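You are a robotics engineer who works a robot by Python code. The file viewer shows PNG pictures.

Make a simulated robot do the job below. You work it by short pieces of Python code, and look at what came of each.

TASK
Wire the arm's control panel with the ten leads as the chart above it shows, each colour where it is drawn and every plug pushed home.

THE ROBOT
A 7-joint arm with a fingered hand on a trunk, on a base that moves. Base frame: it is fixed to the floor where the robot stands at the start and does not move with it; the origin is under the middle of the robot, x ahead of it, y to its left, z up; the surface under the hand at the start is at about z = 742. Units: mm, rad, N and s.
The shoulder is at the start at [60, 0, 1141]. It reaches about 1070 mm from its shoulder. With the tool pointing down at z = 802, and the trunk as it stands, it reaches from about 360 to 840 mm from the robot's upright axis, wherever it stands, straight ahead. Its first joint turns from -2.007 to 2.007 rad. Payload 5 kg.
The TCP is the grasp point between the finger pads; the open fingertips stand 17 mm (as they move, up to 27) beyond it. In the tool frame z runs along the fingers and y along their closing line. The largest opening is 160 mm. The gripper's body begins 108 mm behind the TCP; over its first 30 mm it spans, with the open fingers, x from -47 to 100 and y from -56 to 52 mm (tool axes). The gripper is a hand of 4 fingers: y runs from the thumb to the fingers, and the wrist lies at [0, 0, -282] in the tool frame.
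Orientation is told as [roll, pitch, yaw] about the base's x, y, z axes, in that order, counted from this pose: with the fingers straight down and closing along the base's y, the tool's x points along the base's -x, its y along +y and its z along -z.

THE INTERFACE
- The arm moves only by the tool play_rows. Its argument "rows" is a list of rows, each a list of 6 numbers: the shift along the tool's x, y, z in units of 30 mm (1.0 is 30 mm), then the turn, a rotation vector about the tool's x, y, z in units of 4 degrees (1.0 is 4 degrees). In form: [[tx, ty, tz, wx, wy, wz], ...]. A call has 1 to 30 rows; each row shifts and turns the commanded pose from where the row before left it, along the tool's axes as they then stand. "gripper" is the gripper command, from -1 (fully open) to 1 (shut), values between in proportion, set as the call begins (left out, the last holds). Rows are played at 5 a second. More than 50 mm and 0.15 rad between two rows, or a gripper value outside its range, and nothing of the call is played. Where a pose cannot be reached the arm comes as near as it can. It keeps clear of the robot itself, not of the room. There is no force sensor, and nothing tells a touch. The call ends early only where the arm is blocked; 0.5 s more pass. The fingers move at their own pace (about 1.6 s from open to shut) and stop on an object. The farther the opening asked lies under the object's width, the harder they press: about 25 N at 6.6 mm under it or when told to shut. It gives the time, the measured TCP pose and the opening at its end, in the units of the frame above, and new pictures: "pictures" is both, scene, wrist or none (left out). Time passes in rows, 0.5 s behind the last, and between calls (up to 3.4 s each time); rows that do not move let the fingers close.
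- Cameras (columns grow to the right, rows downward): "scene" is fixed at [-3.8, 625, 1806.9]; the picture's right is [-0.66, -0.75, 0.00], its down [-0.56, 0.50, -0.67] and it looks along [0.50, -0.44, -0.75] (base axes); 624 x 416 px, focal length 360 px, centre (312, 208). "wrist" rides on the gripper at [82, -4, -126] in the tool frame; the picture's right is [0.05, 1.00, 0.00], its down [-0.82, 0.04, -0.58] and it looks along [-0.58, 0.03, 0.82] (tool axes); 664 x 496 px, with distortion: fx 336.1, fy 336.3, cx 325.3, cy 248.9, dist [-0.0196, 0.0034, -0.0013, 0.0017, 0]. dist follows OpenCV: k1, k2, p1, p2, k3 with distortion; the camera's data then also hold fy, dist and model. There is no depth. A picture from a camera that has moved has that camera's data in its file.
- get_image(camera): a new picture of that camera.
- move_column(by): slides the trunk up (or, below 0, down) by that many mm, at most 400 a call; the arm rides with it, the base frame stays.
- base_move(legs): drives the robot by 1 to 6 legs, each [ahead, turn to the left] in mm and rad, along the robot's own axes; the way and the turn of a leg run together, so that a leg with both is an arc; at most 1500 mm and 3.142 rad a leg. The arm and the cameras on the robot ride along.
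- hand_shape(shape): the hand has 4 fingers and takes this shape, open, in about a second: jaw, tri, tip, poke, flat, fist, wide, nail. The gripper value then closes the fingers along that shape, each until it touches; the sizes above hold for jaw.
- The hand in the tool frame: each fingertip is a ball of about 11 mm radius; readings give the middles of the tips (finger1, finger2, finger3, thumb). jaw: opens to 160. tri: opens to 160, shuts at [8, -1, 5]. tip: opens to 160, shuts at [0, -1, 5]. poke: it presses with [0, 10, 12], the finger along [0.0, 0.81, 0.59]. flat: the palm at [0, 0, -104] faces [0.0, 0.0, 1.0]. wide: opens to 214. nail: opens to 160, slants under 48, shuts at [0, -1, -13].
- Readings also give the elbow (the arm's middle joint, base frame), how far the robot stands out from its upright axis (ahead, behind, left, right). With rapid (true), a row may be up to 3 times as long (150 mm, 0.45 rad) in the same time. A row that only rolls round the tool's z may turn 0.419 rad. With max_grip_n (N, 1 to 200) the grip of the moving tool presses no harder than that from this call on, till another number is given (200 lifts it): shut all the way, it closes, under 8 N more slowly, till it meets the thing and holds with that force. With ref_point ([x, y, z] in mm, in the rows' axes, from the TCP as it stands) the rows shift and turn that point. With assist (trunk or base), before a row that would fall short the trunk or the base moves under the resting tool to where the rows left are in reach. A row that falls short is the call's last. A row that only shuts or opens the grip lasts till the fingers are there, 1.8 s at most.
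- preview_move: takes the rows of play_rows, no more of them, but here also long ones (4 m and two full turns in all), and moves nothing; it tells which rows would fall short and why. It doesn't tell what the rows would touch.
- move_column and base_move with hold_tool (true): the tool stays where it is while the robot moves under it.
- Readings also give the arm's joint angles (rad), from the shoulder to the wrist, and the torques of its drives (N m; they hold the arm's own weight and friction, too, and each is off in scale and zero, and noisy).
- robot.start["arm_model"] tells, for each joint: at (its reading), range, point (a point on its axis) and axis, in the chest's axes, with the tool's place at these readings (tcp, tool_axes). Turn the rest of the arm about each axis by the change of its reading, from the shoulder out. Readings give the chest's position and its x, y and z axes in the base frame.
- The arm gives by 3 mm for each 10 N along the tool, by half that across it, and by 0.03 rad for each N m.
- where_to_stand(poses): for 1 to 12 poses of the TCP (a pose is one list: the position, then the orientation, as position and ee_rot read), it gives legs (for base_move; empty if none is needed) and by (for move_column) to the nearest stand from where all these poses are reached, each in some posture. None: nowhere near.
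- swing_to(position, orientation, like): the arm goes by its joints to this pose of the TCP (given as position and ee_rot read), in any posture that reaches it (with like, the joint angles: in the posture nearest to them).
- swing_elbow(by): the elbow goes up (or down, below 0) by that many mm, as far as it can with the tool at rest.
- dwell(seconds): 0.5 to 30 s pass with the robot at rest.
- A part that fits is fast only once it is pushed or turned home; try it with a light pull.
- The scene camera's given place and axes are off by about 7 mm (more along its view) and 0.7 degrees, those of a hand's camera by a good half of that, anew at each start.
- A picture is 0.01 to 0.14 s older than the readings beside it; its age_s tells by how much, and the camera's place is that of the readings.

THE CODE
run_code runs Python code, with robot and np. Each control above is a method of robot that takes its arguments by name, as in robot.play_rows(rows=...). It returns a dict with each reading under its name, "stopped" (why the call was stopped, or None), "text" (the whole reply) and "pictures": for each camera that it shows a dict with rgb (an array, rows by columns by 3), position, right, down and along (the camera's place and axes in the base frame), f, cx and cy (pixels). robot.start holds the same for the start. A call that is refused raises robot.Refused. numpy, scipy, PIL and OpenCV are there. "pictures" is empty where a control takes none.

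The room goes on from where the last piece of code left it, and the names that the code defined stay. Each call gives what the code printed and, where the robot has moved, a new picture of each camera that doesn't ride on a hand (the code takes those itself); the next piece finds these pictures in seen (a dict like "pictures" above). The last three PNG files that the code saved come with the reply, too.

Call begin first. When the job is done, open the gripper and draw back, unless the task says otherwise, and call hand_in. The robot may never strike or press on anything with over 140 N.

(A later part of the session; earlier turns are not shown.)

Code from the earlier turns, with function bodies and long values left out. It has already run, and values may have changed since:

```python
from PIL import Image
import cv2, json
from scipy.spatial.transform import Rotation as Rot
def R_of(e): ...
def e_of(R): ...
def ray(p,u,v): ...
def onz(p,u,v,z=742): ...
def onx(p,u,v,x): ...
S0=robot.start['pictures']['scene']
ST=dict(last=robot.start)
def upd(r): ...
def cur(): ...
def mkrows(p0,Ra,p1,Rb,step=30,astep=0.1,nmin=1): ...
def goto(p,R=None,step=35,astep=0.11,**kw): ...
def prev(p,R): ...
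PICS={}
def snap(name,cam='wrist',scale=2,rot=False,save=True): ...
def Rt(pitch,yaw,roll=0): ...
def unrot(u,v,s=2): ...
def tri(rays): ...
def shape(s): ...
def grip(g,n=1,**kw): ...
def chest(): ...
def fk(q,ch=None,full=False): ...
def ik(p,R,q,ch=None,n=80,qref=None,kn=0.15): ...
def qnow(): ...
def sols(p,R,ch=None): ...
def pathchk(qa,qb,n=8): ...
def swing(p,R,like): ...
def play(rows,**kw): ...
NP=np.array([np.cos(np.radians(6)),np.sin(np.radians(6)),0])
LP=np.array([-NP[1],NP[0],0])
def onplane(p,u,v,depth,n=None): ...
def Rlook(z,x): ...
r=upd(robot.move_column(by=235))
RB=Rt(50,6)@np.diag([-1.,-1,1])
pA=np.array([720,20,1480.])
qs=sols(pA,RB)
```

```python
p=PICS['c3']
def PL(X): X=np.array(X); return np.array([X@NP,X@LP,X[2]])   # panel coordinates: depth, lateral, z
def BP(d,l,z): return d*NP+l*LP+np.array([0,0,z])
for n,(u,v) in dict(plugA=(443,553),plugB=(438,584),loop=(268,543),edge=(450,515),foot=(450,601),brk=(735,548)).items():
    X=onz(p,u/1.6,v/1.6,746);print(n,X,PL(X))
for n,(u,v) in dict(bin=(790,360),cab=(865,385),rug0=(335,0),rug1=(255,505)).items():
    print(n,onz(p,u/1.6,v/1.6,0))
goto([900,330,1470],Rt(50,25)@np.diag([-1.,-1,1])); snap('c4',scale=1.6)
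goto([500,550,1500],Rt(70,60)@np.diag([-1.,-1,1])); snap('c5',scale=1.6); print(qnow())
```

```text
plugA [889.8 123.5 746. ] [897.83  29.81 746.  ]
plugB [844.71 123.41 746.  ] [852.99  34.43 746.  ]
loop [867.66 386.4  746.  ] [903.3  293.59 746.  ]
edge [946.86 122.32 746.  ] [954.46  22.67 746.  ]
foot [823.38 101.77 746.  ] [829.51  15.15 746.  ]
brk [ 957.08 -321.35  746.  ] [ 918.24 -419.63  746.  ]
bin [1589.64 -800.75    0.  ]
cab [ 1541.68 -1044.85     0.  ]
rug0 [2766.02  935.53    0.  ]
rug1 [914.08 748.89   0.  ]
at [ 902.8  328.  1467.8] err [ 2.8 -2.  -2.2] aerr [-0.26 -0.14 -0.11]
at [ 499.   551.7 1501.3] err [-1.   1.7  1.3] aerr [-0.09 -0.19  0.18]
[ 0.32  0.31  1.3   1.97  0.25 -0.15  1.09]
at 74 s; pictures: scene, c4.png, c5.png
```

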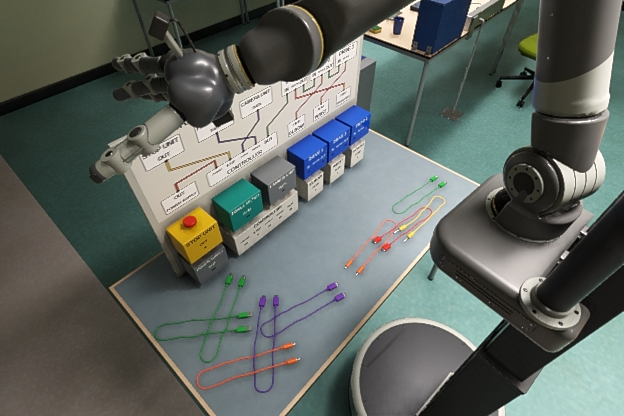

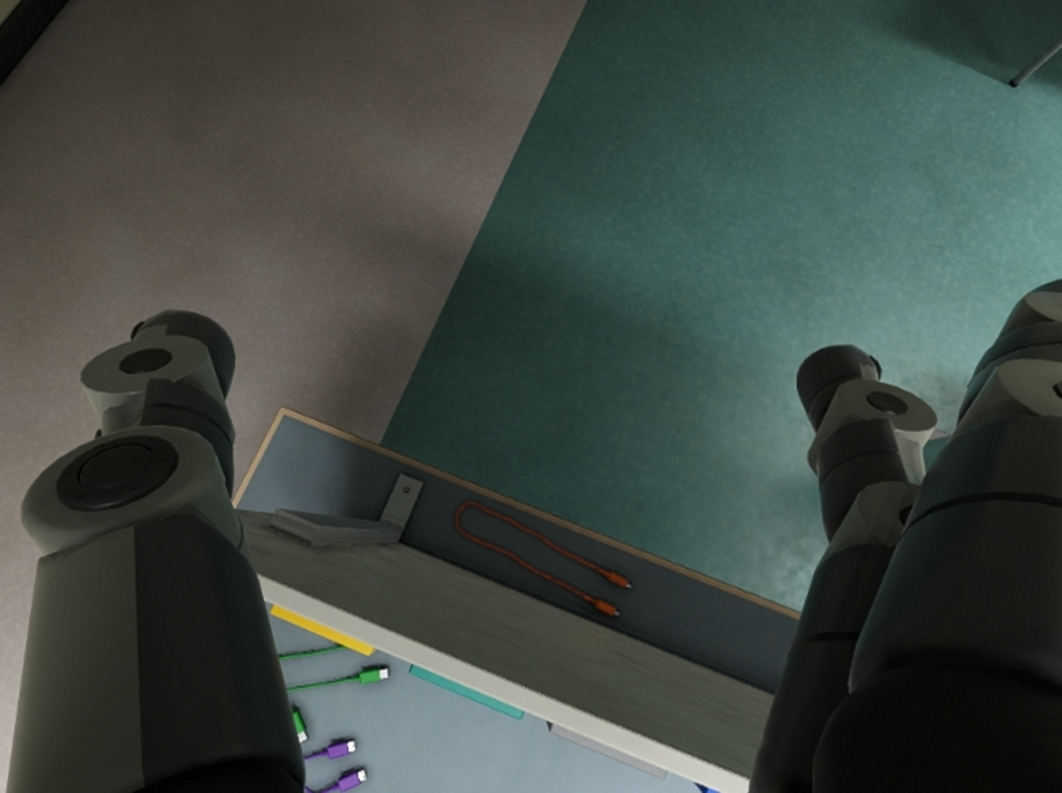

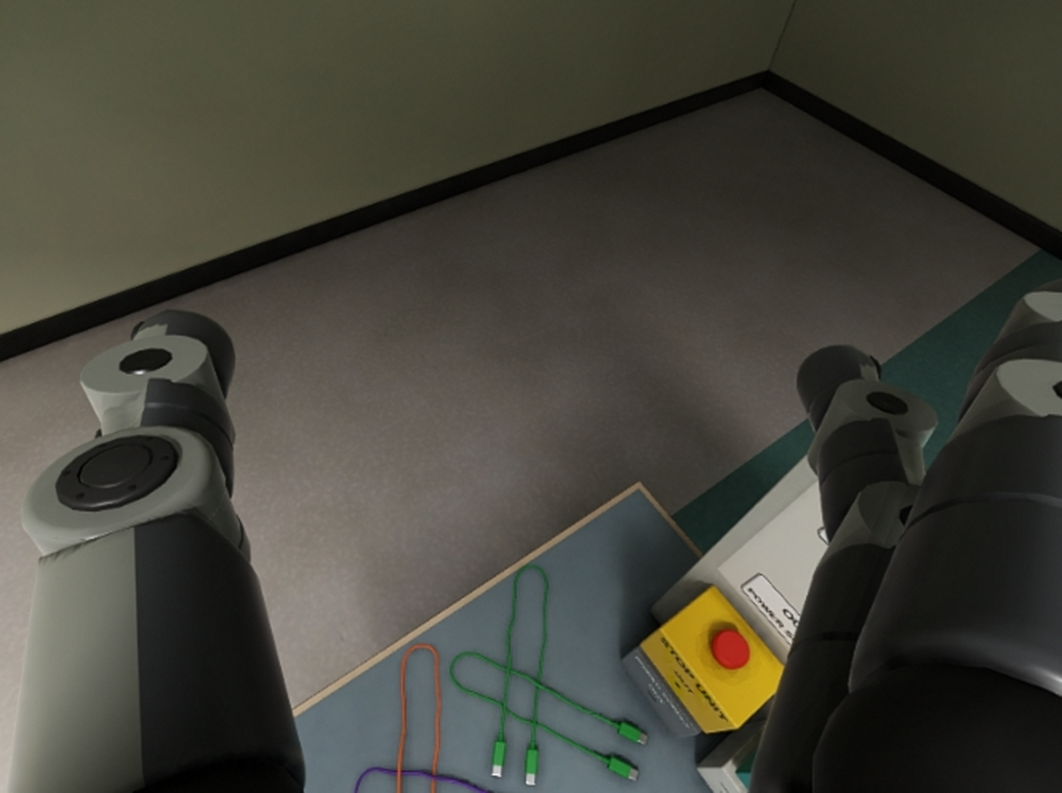

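```python
p=PICS['c5']
print('wall',onz(p,10/1.6,360/1.6,0),onz(p,765/1.6,88/1.6,0),onz(p,1055/1.6,258/1.6,0))
goto([560,200,1400],Rt(45,20)@np.diag([-1.,-1,1]))
pT=BP(540,100,1000);RT=Rt(40,6)
qs=sols(pT,RT);print(qs,qnow())
for q in qs[:2]: pathchk(qnow(),q,6);print()
```

```text
wall [-537.52 2423.03    0.  ] [3672.85 2841.33    0.  ] [3828.36  956.49   -0.  ]
at [ 557.5  199.  1398.2] err [-2.5 -1.  -1.8] aerr [ 0.62  0.06 -0.05]
[array([-0.54,  0.83, -0.1 ,  2.4 ,  0.5 , -0.88, -1.2 ]), array([ 1.29,  2.7 ,  1.22,  2.4 ,  0.68, -2.05,  2.95])] [ 1.35  0.51  2.01  2.27  2.06 -0.69 -0.28]
[ 558.51  198.47 1397.83] wrist [ 371.2   128.47 1596.39] elbow [ 133.33 -160.66 1722.86]
[ 576.33  192.79 1315.95] wrist [ 398.27  136.34 1526.94] elbow [ 197.86 -153.32 1706.13]
[ 577.42  194.25 1224.61] wrist [ 408.33  153.22 1446.28] elbow [ 259.4  -122.53 1687.03]
[ 564.09  193.93 1136.91] wrist [ 399.83  167.83 1364.39] elbow [ 309.32  -70.12 1666.65]
[ 544.68  185.98 1064.76] wrist [ 379.14  170.46 1292.29] elbow [ 340.32   -0.99 1646.24]
[ 529.66  170.95 1017.26] wrist [ 357.81  158.15 1240.22] elbow [ 347.35   77.91 1627.05]
[ 526.59  155.9  1000.  ] wrist [ 346.55  136.98 1215.96] elbow [ 327.94  158.48 1610.13]

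[ 558.51  198.47 1397.83] wrist [ 371.2   128.47 1596.39] elbow [ 133.33 -160.66 1722.86]
[ 600.59   85.96 1364.28] wrist [ 406.95   31.02 1561.5 ] elbow [ 163.44 -271.53 1634.57]
[ 622.97    6.97 1283.15] wrist [ 429.83  -33.23 1484.38] elbow [ 185.33 -342.66 1509.97]
[ 623.77  -21.83 1179.65] wrist [ 435.36  -50.89 1387.17] elbow [ 195.17 -364.03 1366.53]
[ 604.91    2.32 1082.7 ] wrist [ 421.75  -20.24 1295.67] elbow [ 190.58 -332.77 1224.5 ]
[ 570.77   68.53 1017.56] wrist [ 390.55   48.67 1233.29] elbow [ 171.2  -253.54 1103.94]
[526.67 155.63 999.99] wrist [ 346.47  136.8  1215.82] elbow [ 138.85 -137.85 1021.8 ]
at 78 s; pictures: scene
```

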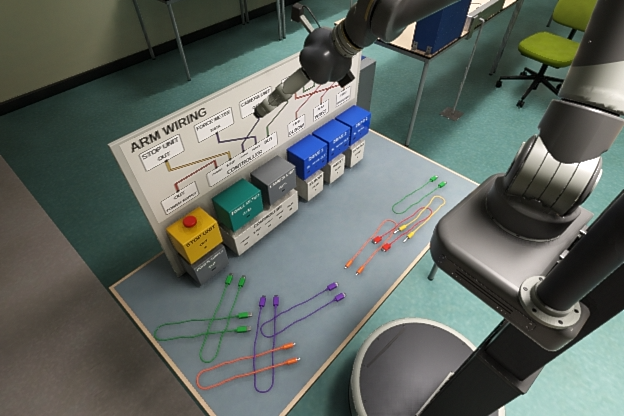

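```python
def swing(p,R,like):
    r=upd(robot.swing_to(position=[float(x) for x in p],orientation=[float(x) for x in e_of(R)],like=[float(x) for x in like])); ST['cmd']=(np.array(p,float),R.copy()); print('swung',r['position'],r['joint angles'],r['stopped']); return r
def goto(p,R=None,step=35,astep=0.11,quiet=False,nmin=1,**kw):
    p0,Ra=ST['cmd']; p=np.array(p,float)
    if R is None: R=Ra
    ST['bad']=False
    r=play(mkrows(p0,Ra,p,R,step,astep,nmin),**kw)
    q,Rq=cur()
    ST['cmd']=(p,R.copy())
    if ST['bad']: ST['cmd']=(q,Rq)
    if not quiet or ST['bad']: print('at',PL(q),'err',PL(q-p),'aerr',np.degrees(Rot.from_matrix(Rq@R.T).as_rotvec()),'q',qnow())
    return r
swing(pT,RT,qs[0])
shape('wide')
for d,l,z,pi,ya in [(600,100,900,40,6),(620,130,850,35,6),(640,120,830,30,6)]:
    goto(BP(d,l,z),Rt(pi,ya))
    r=upd(robot.dwell(seconds=0.5)); print('   ',PL(cur()[0]-ST['cmd'][0]))
snap('d1',rot=True)
```

```text
swung [526.3, 155.5, 1001.6] [-0.525, 0.822, -0.077, 2.402, 0.51, -0.878, -1.22] None
at [601.68 101.26 901.1 ] err [1.68 1.26 1.1 ] aerr [-0.01  0.06 -0.1 ] q [-0.49  1.12 -0.09  2.1   0.46 -0.87 -1.2 ]
    [-0.38  0.77 -0.7 ]
at [619.56 130.75 848.9 ] err [-0.44  0.75 -1.1 ] aerr [ 0.01 -0.06  0.36] q [-0.53  1.22 -0.09  1.91  0.44 -0.67 -1.26]
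    [-0.44  0.75 -1.2 ]
at [640.29 121.34 829.4 ] err [ 0.29  1.34 -0.6 ] aerr [ 0.06 -0.13  0.16] q [-0.47  1.25 -0.09  1.79  0.34 -0.47 -1.31]
    [0.44 0.82 0.  ]
at 89 s; pictures: scene, d1.png
```

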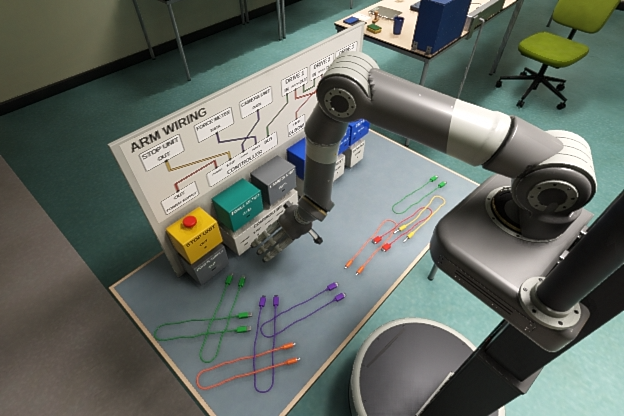

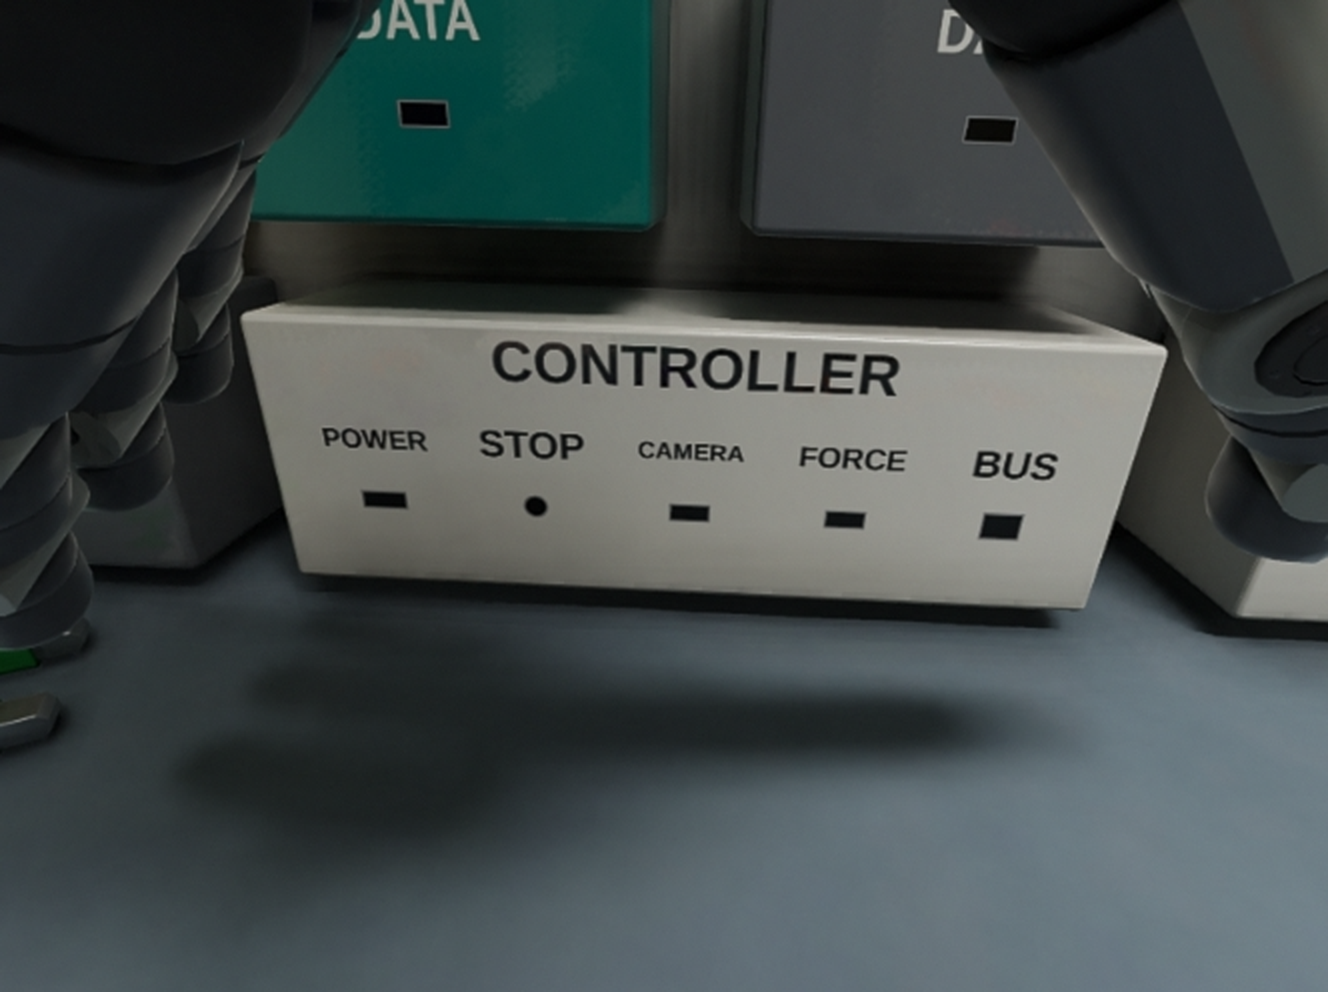

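```python
def snap(name,cam='wrist',scale=2,rot=False,save=True):
    r=robot.get_image(camera=cam); p=dict(r['pictures'][cam]); p['tcp']=cur(); p['cmd']=(ST['cmd'][0].copy(),ST['cmd'][1].copy()); p['tips']=ST['last'].get('fingertips'); p['q']=qnow(); PICS[name]=p
    if save:
        im=Image.fromarray(p['rgb'])
        if rot: im=im.rotate(180)
        im.resize((int(im.width*scale),int(im.height*scale)),Image.LANCZOS).save(name+'.png')
    return p
def wait(s=0.5): return upd(robot.dwell(seconds=s))
CAL=[]
views=[(620,120,880,40,6,0),(600,200,900,35,-15,0),(600,60,900,35,25,0),(590,330,900,40,6,0),(570,330,930,30,-10,15),(580,200,960,20,6,-20),(590,100,980,10,6,0),(560,0,920,45,6,20),(600,-130,900,40,6,0),(620,-200,870,35,6,-12),(590,-270,920,35,20,0),(600,-360,900,40,6,0),(570,-300,950,25,-15,10),(540,-200,960,35,6,0)]
for i,(d,l,z,pi,ya,ro) in enumerate(views):
    goto(BP(d,l,z),Rt(pi,ya,ro),quiet=True,step=30,astep=0.09); wait(0.6)
    snap('k%d'%i,save=False); CAL.append('k%d'%i); print(i,qnow())
Image.fromarray(np.vstack([np.hstack([cv2.resize(PICS['k%d'%min(13,4*j+i)]['rgb'][::-1,::-1],(332,248)) for i in range(4)]) for j in range(4)])).save('cal.png')
```

```text
0 [-0.51  1.18 -0.08  2.    0.49 -0.82 -1.23]
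1 [-0.95  1.15 -0.27  1.85  1.28 -0.39 -1.56]
2 [-0.18  1.08 -0.04  2.09 -0.11 -0.75 -1.34]
3 [-0.98  1.18 -0.13  1.78  1.1  -0.57 -1.56]
4 [-0.76  1.03  0.05  1.91  0.87 -0.51 -1.33]
5 [-1.43  1.31 -0.92  1.78  0.79  0.59 -1.61]
6 [-0.76  0.92 -0.52  1.94  0.98  0.45 -2.37]
7 [ 0.93  1.4   0.63  2.2  -0.2  -0.7  -2.16]
8 [ 0.78  1.25  0.52  2.09  0.18 -0.78 -2.18]
9 [ 0.6   1.25  0.39  1.94  0.47 -0.78 -2.26]
10 [ 1.09  1.22  0.59  1.86 -0.34 -0.09 -2.45]
11 [ 1.2   1.33  0.62  1.73 -0.24 -0.17 -2.47]
12 [ 0.93  1.01  0.43  1.91  0.13 -0.07 -2.19]
13 [ 0.94  1.01  0.49  2.22  0.05 -0.53 -2.21]
at 120 s; pictures: scene, cal.png
```

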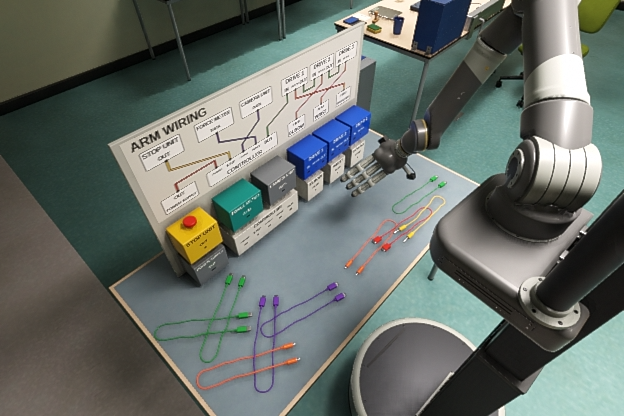

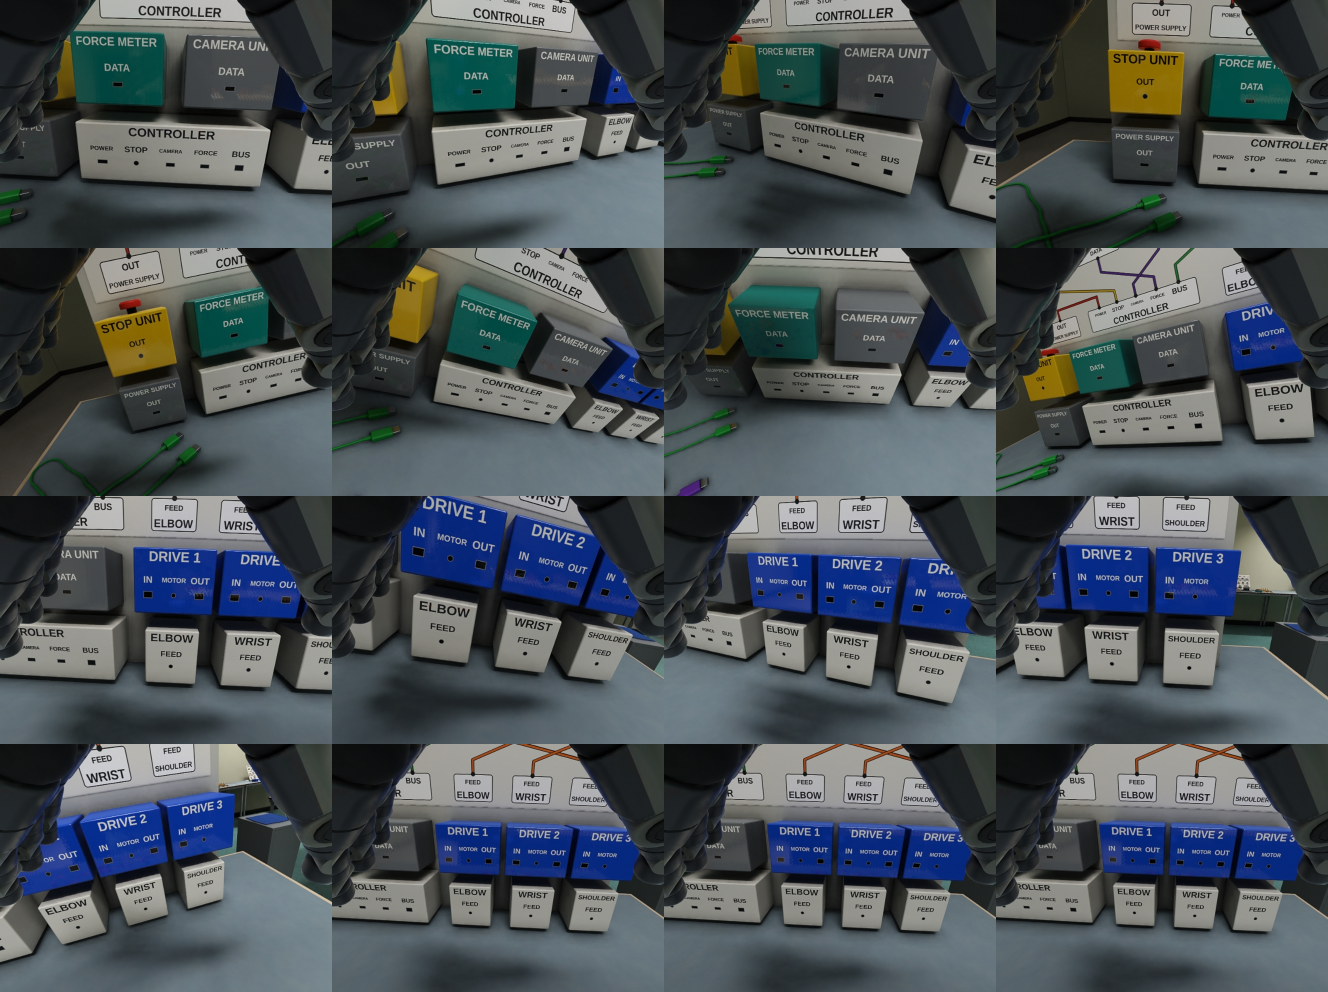

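```python
from scipy.optimize import least_squares
from scipy import ndimage as ndi
KW=np.array([[336.1,0,325.3],[0,336.3,248.9],[0,0,1]]); DW=np.array([-0.0196,0.0034,-0.0013,0.0017,0.])
def campose(p):
    R=np.array([p['right'],p['down'],p['along']]).T; U,_,V=np.linalg.svd(R); return np.array(p['position'],float),U@V
def projc(Xc):
    Xc=np.asarray(Xc,float); x=Xc[...,0]/Xc[...,2];y=Xc[...,1]/Xc[...,2];r2=x*x+y*y
    k=1+DW[0]*r2+DW[1]*r2*r2
    xd=x*k+2*DW[2]*x*y+DW[3]*(r2+2*x*x); yd=y*k+DW[2]*(r2+2*y*y)+2*DW[3]*x*y
    return np.stack([KW[0,0]*xd+KW[0,2],KW[1,1]*yd+KW[1,2]],-1)
def proj(c,X): return projc((np.asarray(X,float)-c[0])@c[1])
def cray(c,u,v):
    x,y=cv2.undistortPoints(np.array([[[u,v]]],float),KW,DW)[0,0]; d=c[1]@np.array([x,y,1]); return c[0],d/np.linalg.norm(d)
SL=dict(stop=(370,912),ps=(370,789),force_d=(200,912),cam_d=(40,912),c_pow=(230,789),c_stop=(175,789),c_cam=(120,789),c_force=(65,789),c_bus=(10,789),d1in=(-90,912),d1m=(-130,912),d1out=(-170,912),d2in=(-225,912),d2m=(-265,912),d2out=(-305,912),d3in=(-360,912),d3m=(-400,912),elbow=(-130,789),wrist=(-265,789),shoulder=(-400,789))
SOCK={n:BP(718.5,l,z) for n,(l,z) in SL.items()}
STYPE={n:'o' for n in SL}
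for n in['ps','c_pow']:STYPE[n]='r'
for n in['stop','c_stop']:STYPE[n]='y'
for n in['force_d','cam_d','c_cam','c_force']:STYPE[n]='p'
for n in['c_bus','d1in','d1out','d2in','d2out','d3in']:STYPE[n]='g'
UP=np.array([0,0,1.])
def rect(p,c,X,hw=16,hh=12,res=0.2,ax=None):
    a,b=np.meshgrid(np.arange(-hw,hw+1e-6,res),np.arange(-hh,hh+1e-6,res))
    e1,e2=(-LP,-UP) if ax is None else ax
    P=X+a[...,None]*e1+b[...,None]*e2
    Pc=(P-c[0])@c[1]
    if Pc[...,2].min()<20: return None,a,b
    uv=projc(Pc).astype(np.float32)
    if ax is None and (uv[...,0].min()<0 or uv[...,0].max()>663 or uv[...,1].min()<0 or uv[...,1].max()>495): return None,a,b
    return cv2.remap(p['rgb'],uv[...,0],uv[...,1],cv2.INTER_CUBIC),a,b
def detsock(p,c,n,dbg=False):
    im,a,b=rect(p,c,SOCK[n])
    if im is None: return None
    g=im.astype(float).max(2); g=ndi.gaussian_filter(g,1.5)
    border=np.r_[g[0],g[-1],g[:,0],g[:,-1]]; bg=np.median(border); lo=np.percentile(g,1.2)
    if bg-lo<22 or np.percentile(border,3)<lo+0.55*(bg-lo): return None
    m=g<(lo+0.45*(bg-lo)); lab,k=ndi.label(m)
    if k==0: return None
    sz=ndi.sum(m,lab,range(1,k+1)); j=np.argmax(sz)+1; m=ndi.binary_fill_holes(lab==j)
    if m[0].any() or m[-1].any() or m[:,0].any() or m[:,-1].any(): return None
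    ca,cb=a[m].mean(),b[m].mean(); f=12 if STYPE[n] in'rpg' else 16
    w,h=np.sqrt(f*a[m].var()),np.sqrt(f*b[m].var())
    return proj(c,SOCK[n]-ca*LP-cb*UP),(w,h),(ca,cb)
OBS=[];dims={}
for k in CAL+['d1']:
    p=PICS[k];c=campose(p)
    for n in SOCK:
        d=detsock(p,c,n)
        if d: OBS.append((k,n,d[0])); dims.setdefault(n,[]).append(d[1])
print(len(OBS))
for n in dims: print(n,len(dims[n]),np.median(dims[n],0),np.std(dims[n],0))
```

```text
146
force_d 9 [12.41  4.87] [0.12 0.13]
cam_d 7 [12.29  4.88] [0.14 0.11]
c_pow 9 [15.07  5.67] [0.14 0.17]
c_stop 9 [7.53 7.31] [0.09 0.13]
c_cam 12 [13.12  5.7 ] [0.16 0.21]
c_force 11 [13.21  5.65] [0.19 0.17]
c_bus 10 [12.91  9.16] [0.2  0.18]
ps 7 [14.06  5.  ] [0.17 0.15]
d1in 8 [12.3   8.45] [0.29 0.14]
elbow 10 [6.55 6.39] [0.19 0.14]
stop 3 [7.46 7.22] [0.21 0.12]
d1m 7 [6.11 5.89] [0.16 0.17]
wrist 7 [6.59 6.45] [0.11 0.1 ]
d1out 5 [12.59  8.59] [0.29 0.14]
d2in 6 [12.43  8.54] [0.13 0.2 ]
d2m 6 [5.96 5.83] [0.11 0.07]
d2out 6 [12.5   8.58] [0.14 0.11]
d3in 5 [12.4   8.57] [0.11 0.22]
shoulder 5 [6.6  6.44] [0.11 0.17]
d3m 4 [5.99 5.91] [0.16 0.08]
at 120 s; pictures: none, as the robot has not moved
```

```python
KS=CAL+['d1']; NS=list(SOCK)
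# nominal mount from reported data
Ms=[(PICS[k]['cmd'][1].T@(campose(PICS[k])[0]-PICS[k]['cmd'][0]),PICS[k]['cmd'][1].T@campose(PICS[k])[1]) for k in KS]
Mr=[(PICS[k]['tcp'][1].T@(campose(PICS[k])[0]-PICS[k]['tcp'][0]),PICS[k]['tcp'][1].T@campose(PICS[k])[1]) for k in KS]
tN=np.mean([m[0] for m in Mr],0); RN=Rot.from_matrix([m[1] for m in Mr]).mean().as_matrix()
print('nominal',tN,np.std([m[0] for m in Mr],0),'vs cmd',np.mean([m[0] for m in Ms],0),np.std([m[0] for m in Ms],0))
def toolrep(p):
    t,R=campose(p); Rr=R@RN.T; return t-Rr@tN,Rr
def BA(src,sp=0.7,sa=0.15):
    base=[src(PICS[k]) for k in KS]
    def un(x):
        he=x[:6];S=x[6:6+60].reshape(20,3);D=x[66:].reshape(-1,6);return he,S,D
    def cams(x):
        he,S,D=un(x);tm=tN+he[:3];Rm=RN@Rot.from_rotvec(np.radians(he[3:])).as_matrix();o=[]
        for (t,R),d in zip(base,D):
            R2=Rot.from_rotvec(np.radians(d[3:])).as_matrix()@R;o.append((t+d[:3]+R2@tm,R2@Rm))
        return o
    ki=np.array([KS.index(o[0]) for o in OBS]);ni=np.array([NS.index(o[1]) for o in OBS]);uv=np.array([o[2] for o in OBS])
    def f(x):
        he,S,D=un(x);cs=cams(x);T=np.array([c[0] for c in cs])[ki];R=np.array([c[1] for c in cs])[ki]
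        r=projc(np.einsum('ni,nij->nj',S[ni]-T,R))-uv
        return np.r_[r.ravel()/0.15,(D/np.array([sp]*3+[sa]*3)).ravel(),he/np.array([3,3,3,.4,.4,.4])]
    x0=np.r_[np.zeros(6),np.array([SOCK[n] for n in NS]).ravel(),np.zeros(6*len(KS))]
    s=least_squares(f,x0,loss='soft_l1',f_scale=2)
    he,S,D=un(s.x);cov=np.linalg.inv(s.jac.T@s.jac)
    print('rms px',np.std(s.fun[:2*len(OBS)])*0.15,'he',he,'+-',np.sqrt(np.diag(cov))[:6],'\n pose dev',D.std(0))
    return he,S,D,cams(s.x)
A1=BA(toolrep);A2=BA(lambda p:p['cmd'])
for n,X,Y in zip(NS,A1[1],A2[1]):print(n,PL(X),PL(Y))
```

```text
Traceback (most recent call last):
  File "code23", line 4, in <module>
    Ms=[(PICS[k]['cmd'][1].T@(campose(PICS[k])[0]-PICS[k]['cmd'][0]),PICS[k]['cmd'][1].T@campose(PICS[k])[1]) for k in KS]
         ~~~~~~~^^^^^^^
KeyError: 'cmd'
at 120 s; pictures: none, as the robot has not moved
```

```python
PICS['d1']['cmd']=(BP(640,120,830),Rt(30,6))
Ms=[(PICS[k]['cmd'][1].T@(campose(PICS[k])[0]-PICS[k]['cmd'][0]),PICS[k]['cmd'][1].T@campose(PICS[k])[1]) for k in KS]
Mr=[(PICS[k]['tcp'][1].T@(campose(PICS[k])[0]-PICS[k]['tcp'][0]),PICS[k]['tcp'][1].T@campose(PICS[k])[1]) for k in KS]
tN=np.mean([m[0] for m in Mr],0); RN=Rot.from_matrix([m[1] for m in Mr]).mean().as_matrix()
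print('nominal',tN,np.std([m[0] for m in Mr],0),'vs cmd',np.mean([m[0] for m in Ms],0),np.std([m[0] for m in Ms],0))
def toolrep(p):
    t,R=campose(p); Rr=R@RN.T; return t-Rr@tN,Rr
def BA(src,sp=0.7,sa=0.15):
    base=[src(PICS[k]) for k in KS]
    def un(x):
        he=x[:6];S=x[6:6+60].reshape(20,3);D=x[66:].reshape(-1,6);return he,S,D
    def cams(x):
        he,S,D=un(x);tm=tN+he[:3];Rm=RN@Rot.from_rotvec(np.radians(he[3:])).as_matrix();o=[]
        for (t,R),d in zip(base,D):
            R2=Rot.from_rotvec(np.radians(d[3:])).as_matrix()@R;o.append((t+d[:3]+R2@tm,R2@Rm))
        return o
    ki=np.array([KS.index(o[0]) for o in OBS]);ni=np.array([NS.index(o[1]) for o in OBS]);uv=np.array([o[2] for o in OBS])
    def f(x):
        he,S,D=un(x);cs=cams(x);T=np.array([c[0] for c in cs])[ki];R=np.array([c[1] for c in cs])[ki]
        r=projc(np.einsum('ni,nij->nj',S[ni]-T,R))-uv
        return np.r_[r.ravel()/0.15,(D/np.array([sp]*3+[sa]*3)).ravel(),he/np.array([3,3,3,.4,.4,.4])]
    x0=np.r_[np.zeros(6),np.array([SOCK[n] for n in NS]).ravel(),np.zeros(6*len(KS))]
    s=least_squares(f,x0,loss='soft_l1',f_scale=2,max_nfev=60)
    he,S,D=un(s.x);cov=np.linalg.inv(s.jac.T@s.jac)
    print('rms px',np.std(s.fun[:2*len(OBS)])*0.15,'he',he,'+-',np.sqrt(np.diag(cov))[:6],'\n pose dev',D.std(0))
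    return he,S,D,cams(s.x)
A1=BA(toolrep);A2=BA(lambda p:p['cmd'])
for n,X,Y in zip(NS,A1[1],A2[1]):print(n,PL(X),PL(Y))
```

```text
nominal [  82.74   -4.63 -125.11] [0.95 0.73 0.79] vs cmd [  82.53   -4.2  -124.8 ] [1.15 0.89 1.  ]
rms px 0.032994660825992346 he [-1.38  3.34  2.55  0.   -0.52 -0.03] +- [1.01 0.99 0.96 0.14 0.07 0.07] 
 pose dev [0.51 0.42 0.55 0.05 0.05 0.05]
rms px 0.035598796153668524 he [-1.16  0.38  3.81 -0.35 -0.49  0.01] +- [1.04 0.92 1.   0.15 0.07 0.07] 
 pose dev [0.33 0.66 0.59 0.14 0.08 0.14]
stop [724.28 369.54 911.28] [724.7  366.16 912.28]
ps [723.87 369.48 788.21] [725.   366.29 789.14]
force_d [723.23 199.51 911.27] [723.64 196.08 911.97]
cam_d [722.39  39.59 911.29] [722.74  36.18 911.74]
c_pow [723.08 229.52 788.25] [724.16 226.29 788.99]
c_stop [722.7  174.52 788.31] [723.76 171.29 788.97]
c_cam [722.4  119.55 788.32] [723.44 116.32 788.89]
c_force [722.06  64.57 788.37] [723.1   61.33 788.86]
c_bus [721.8    9.65 788.33] [722.82   6.42 788.74]
d1in [721.65 -90.25 911.29] [721.93 -93.65 911.56]
d1m [ 721.45 -130.18  911.28] [ 721.66 -133.58  911.49]
d1out [ 721.41 -170.16  911.23] [ 721.63 -173.51  911.38]
d2in [ 721.08 -225.11  911.25] [ 721.33 -228.4   911.32]
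d2m [ 720.75 -265.1   911.25] [ 721.1  -268.35  911.25]
d2out [ 720.51 -305.01  911.26] [ 720.96 -308.27  911.18]
d3in [ 720.19 -359.93  911.2 ] [ 720.82 -363.23  911.01]
d3m [ 719.98 -399.9   911.2 ] [ 720.71 -403.27  910.92]
elbow [ 721.07 -130.21  788.37] [ 722.07 -133.42  788.6 ]
wrist [ 720.28 -265.08  788.36] [ 721.31 -268.21  788.43]
shoulder [ 719.5  -399.88  788.33] [ 720.84 -403.03  788.06]
at 120 s; pictures: none, as the robot has not moved
```

```python
he=A1[0]; tM=tN+he[:3]; RM=RN@Rot.from_rotvec(np.radians(he[3:])).as_matrix(); print(tM,RM)
YAW=5.67
NP=np.array([np.cos(np.radians(YAW)),np.sin(np.radians(YAW)),0]); LP=np.array([-NP[1],NP[0],0])
Sx=np.array([PL(X) for X in A1[1]]); off=np.mean(Sx-np.array([[0,*SL[n]] for n in NS]),0); print(off,np.std(Sx-np.array([[0,*SL[n]] for n in NS]),0))
D0=off[0]; SOCK={n:BP(D0,SL[n][0]+off[1],SL[n][1]+off[2]) for n in SL}
def cam(p):
    t,R=toolrep(p); return t+R@tM,R@RM
def crop(p,u0,v0,u1,v1,s,rot=True):
    im=cv2.resize(p['rgb'][v0:v1,u0:u1],None,fx=s,fy=s,interpolation=cv2.INTER_CUBIC)
    return np.ascontiguousarray(im),(lambda uv:(np.asarray(uv)-[u0,v0]+0.5)*s-0.5)
def ballpts(Xc,r,n=60):
    d=np.linalg.norm(Xc);w=Xc/d;a=np.cross(w,[0,1,0]);a/=np.linalg.norm(a);b=np.cross(w,a);s=r/d
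    t=np.linspace(0,2*np.pi,n)[:,None];return projc(w*np.sqrt(1-s*s)+s*(a*np.cos(t)+b*np.sin(t)))
def dots(im,pts,col=(255,255,0),r=1):
    for q in np.asarray(pts).reshape(-1,2): cv2.circle(im,(int(round(q[0])),int(round(q[1]))),r,col,-1)
ims=[]
for k in ['h_tip','h_nail']:
    p=PICS[k]; im,f=crop(p,220,190,420,290,6); im=np.clip(im*1.8,0,255).astype(np.uint8)
    for i in(1,3): dots(im,f(ballpts((np.array(p['tips'][i])-tM)@RM,11)))
    ims.append(im[::-1,::-1])
Image.fromarray(np.vstack(ims)).save('tips.png')
```

```text
[  81.35   -1.29 -122.56] [[ 0.05 -0.82 -0.58]
 [ 1.    0.04  0.02]
 [ 0.01 -0.58  0.82]]
[722.01   3.91  -0.72] [0.25 0.21 0.05]
at 120 s; pictures: tips.png
```

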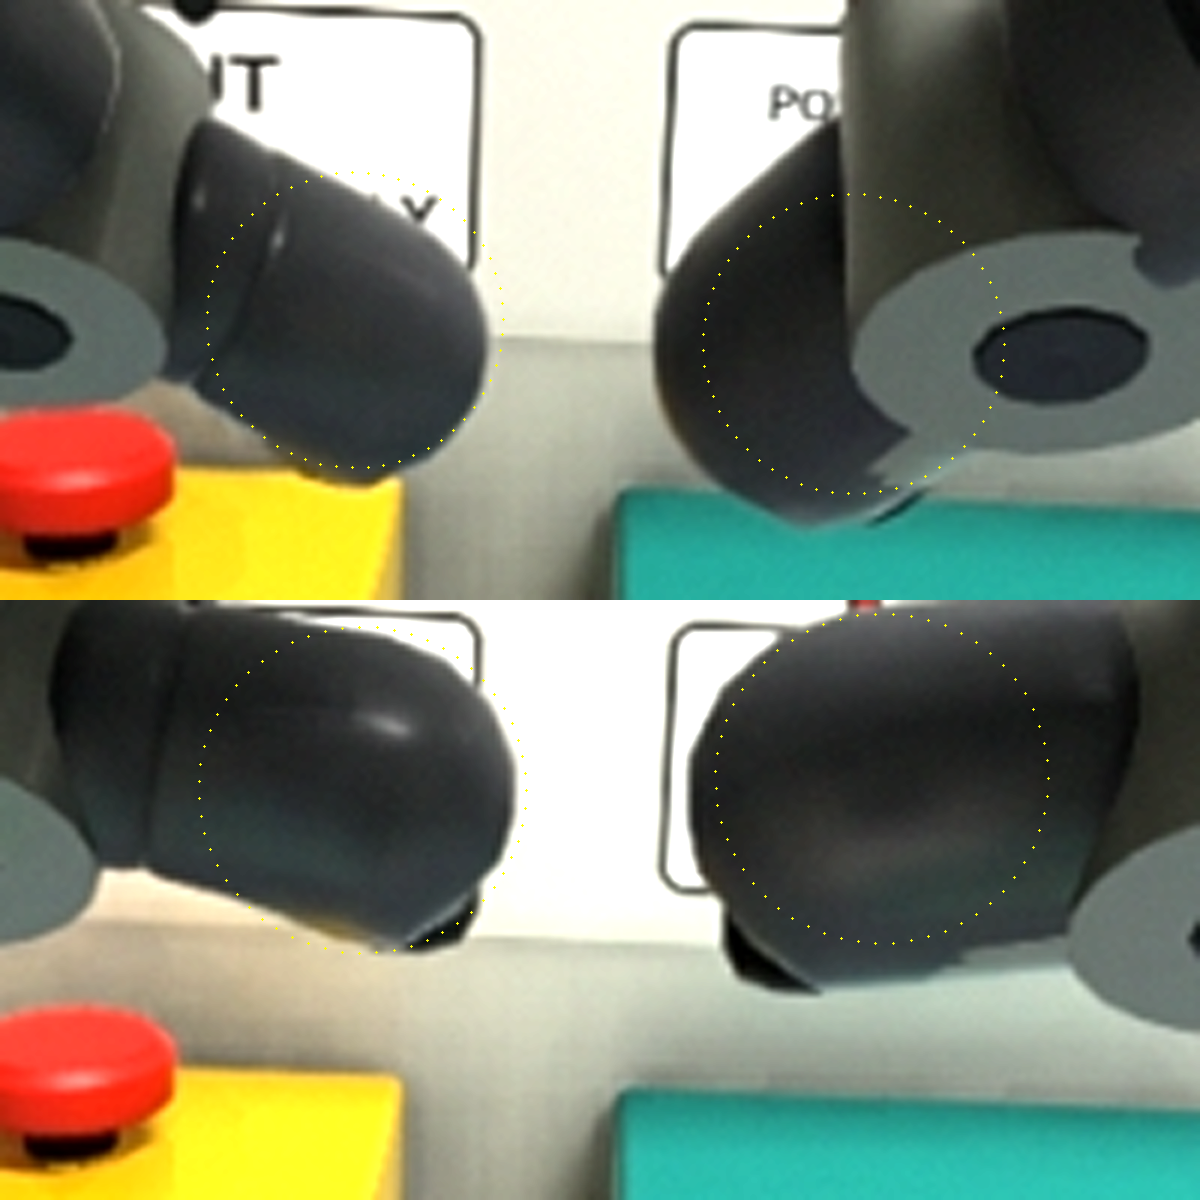

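```python
def swingto(p,R,pick=None,maxdev=None):
    qs=sols(p,R); q0=qnow()
    if not qs: print('no solution'); return None
    qs.sort(key=lambda q:np.abs(q-q0).sum()+2*abs(q[2])+3*max(0,abs(q[6])-2.4)+3*max(0,abs(q[4])-2.2))
    q=qs[0 if pick is None else pick]
    P=np.array([PL(fk(q0+(q-q0)*s)[0]) for s in np.linspace(0,1,15)]); print('like',q,'path max depth %.0f min z %.0f'%(P[:,0].max(),P[:,2].min()))
    if P[:,0].max()>max(630,P[0,0]+3,P[-1,0]+3) or P[:,2].min()<min(860,P[0,2]-3,P[-1,2]-3): print('path unsafe'); return None
    return swing(p,R,q)
swingto([440,-130,900],Rt(-10,6))
goto([420,-130,815],Rt(-30,6)); wait(); snap('t_ry',rot=True)
goto([400,115,815],Rt(-30,6)); wait(); snap('t_po',rot=True)
```

```text
like [ 0.39  0.98  0.11  2.   -0.58  0.42 -1.64] path max depth 541 min z 894
swung [440.0, -131.3, 899.4] [0.391, 0.986, 0.115, 1.998, -0.595, 0.419, -1.621] None
at [ 405.77 -170.22  816.1 ] err [0.67 0.64 1.1 ] aerr [ 0.12  0.32 -0.13] q [ 0.32  1.33  0.1   1.58 -0.65  0.91 -1.81]
at [407.91  74.06 815.  ] err [-1.49 -0.86  0.  ] aerr [-0.11  0.07  0.02] q [-0.04  1.34  0.25  1.64 -0.54  0.85 -1.43]
at 126 s; pictures: scene, t_ry.png, t_po.png
```

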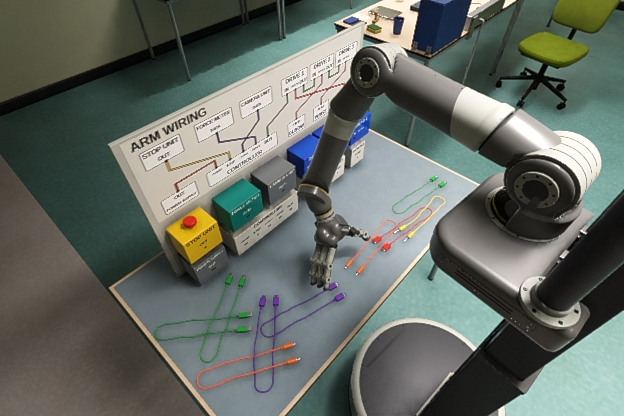

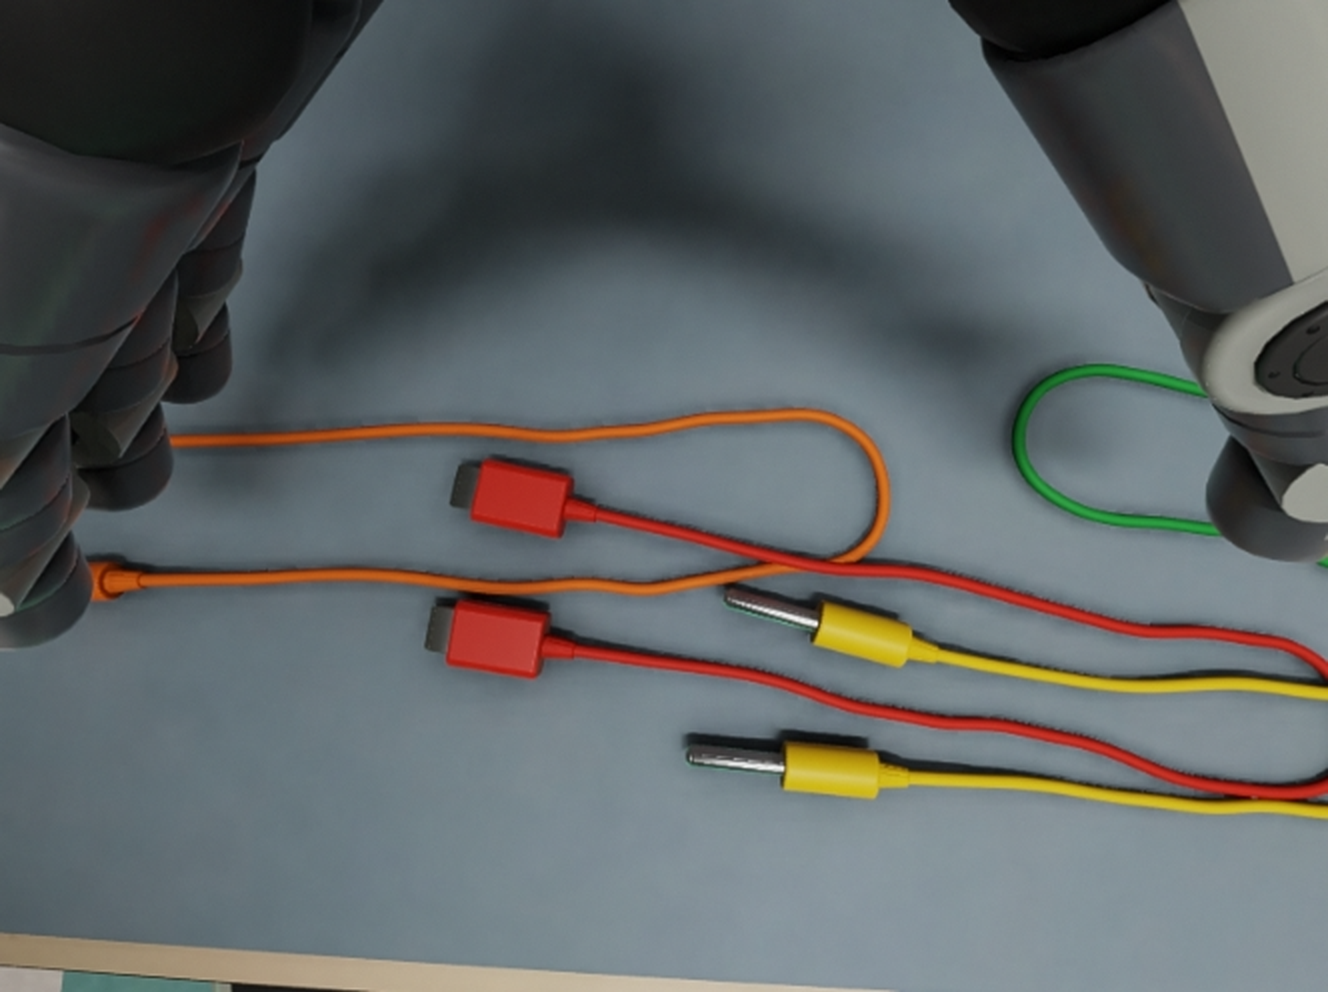

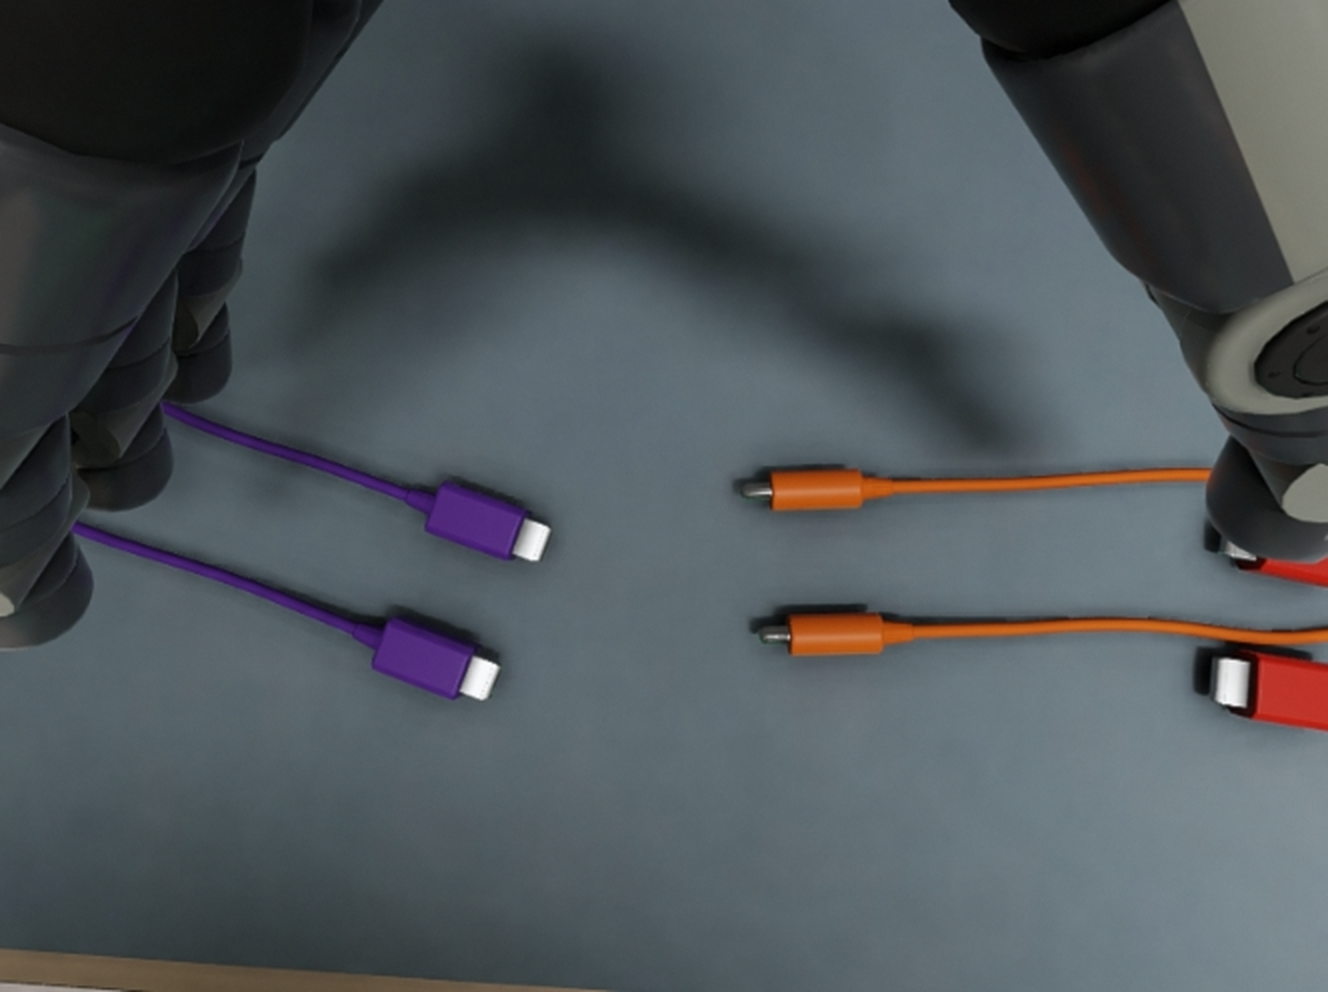

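```python
goto([440,115,830],Rt(0,6)); 
goto([450,115,790],Rt(25,6)); wait(); snap('s_po',rot=True,save=False)
goto([470,-130,790],Rt(25,6)); wait(); snap('s_ry',rot=True,save=False)
def show(name,ims,axis=0): Image.fromarray(np.concatenate(ims,axis)).save(name+'.png')
show('side',[crop(PICS[k],130,100,520,250,3)[0][::-1,::-1] for k in['s_po','s_ry']])
```

```text
at [450.16  71.47 830.  ] err [0.95 0.51 0.  ] aerr [-0.01  0.11 -0.27] q [-0.3   1.13 -0.01  2.04 -0.43 -0.03 -0.93]
at [459.84  69.71 790.6 ] err [ 0.68 -0.27  0.6 ] aerr [-0.    0.02  0.02] q [-0.69  1.37 -0.24  2.15  0.22 -0.87 -0.76]
at [ 455.61 -175.27  789.4 ] err [ 0.76  0.53 -0.6 ] aerr [ 0.06 -0.09 -0.02] q [-0.19  1.49 -0.5   2.08 -0.23 -1.13 -0.68]
at 132 s; pictures: scene, side.png
```

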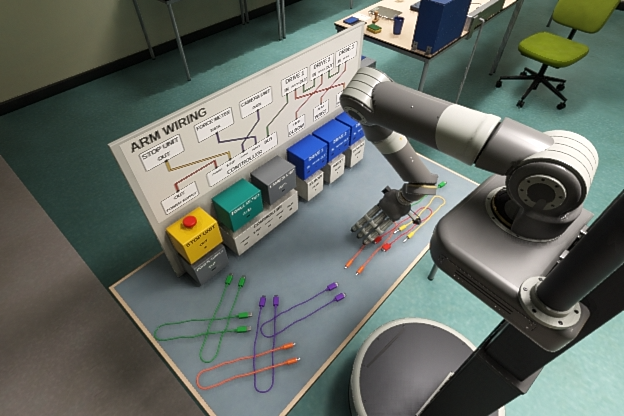

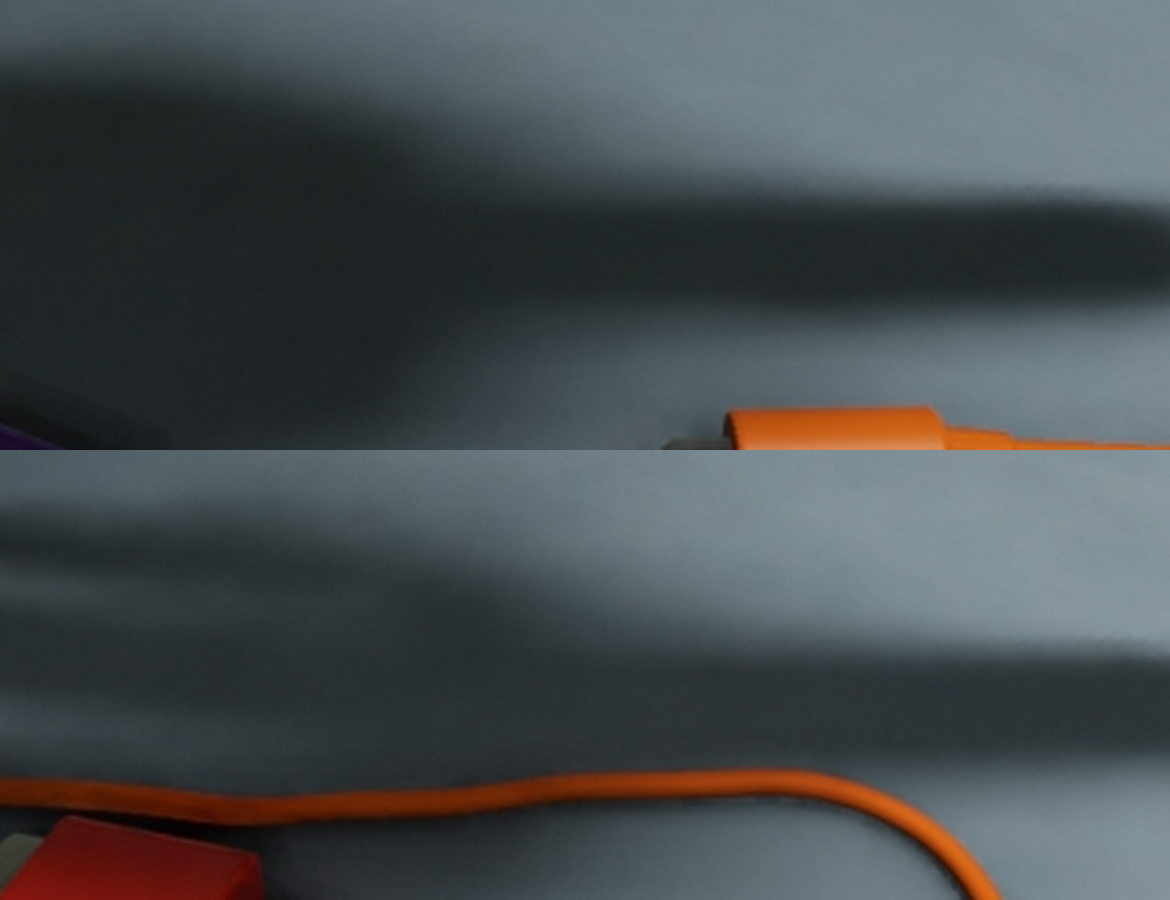

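```python
show('side',[np.clip(1.3*crop(PICS[k],110,0,560,140,3)[0][::-1,::-1],0,255).astype(np.uint8) for k in['s_po','s_ry']])
```

```text
at 132 s; pictures: side.png
```

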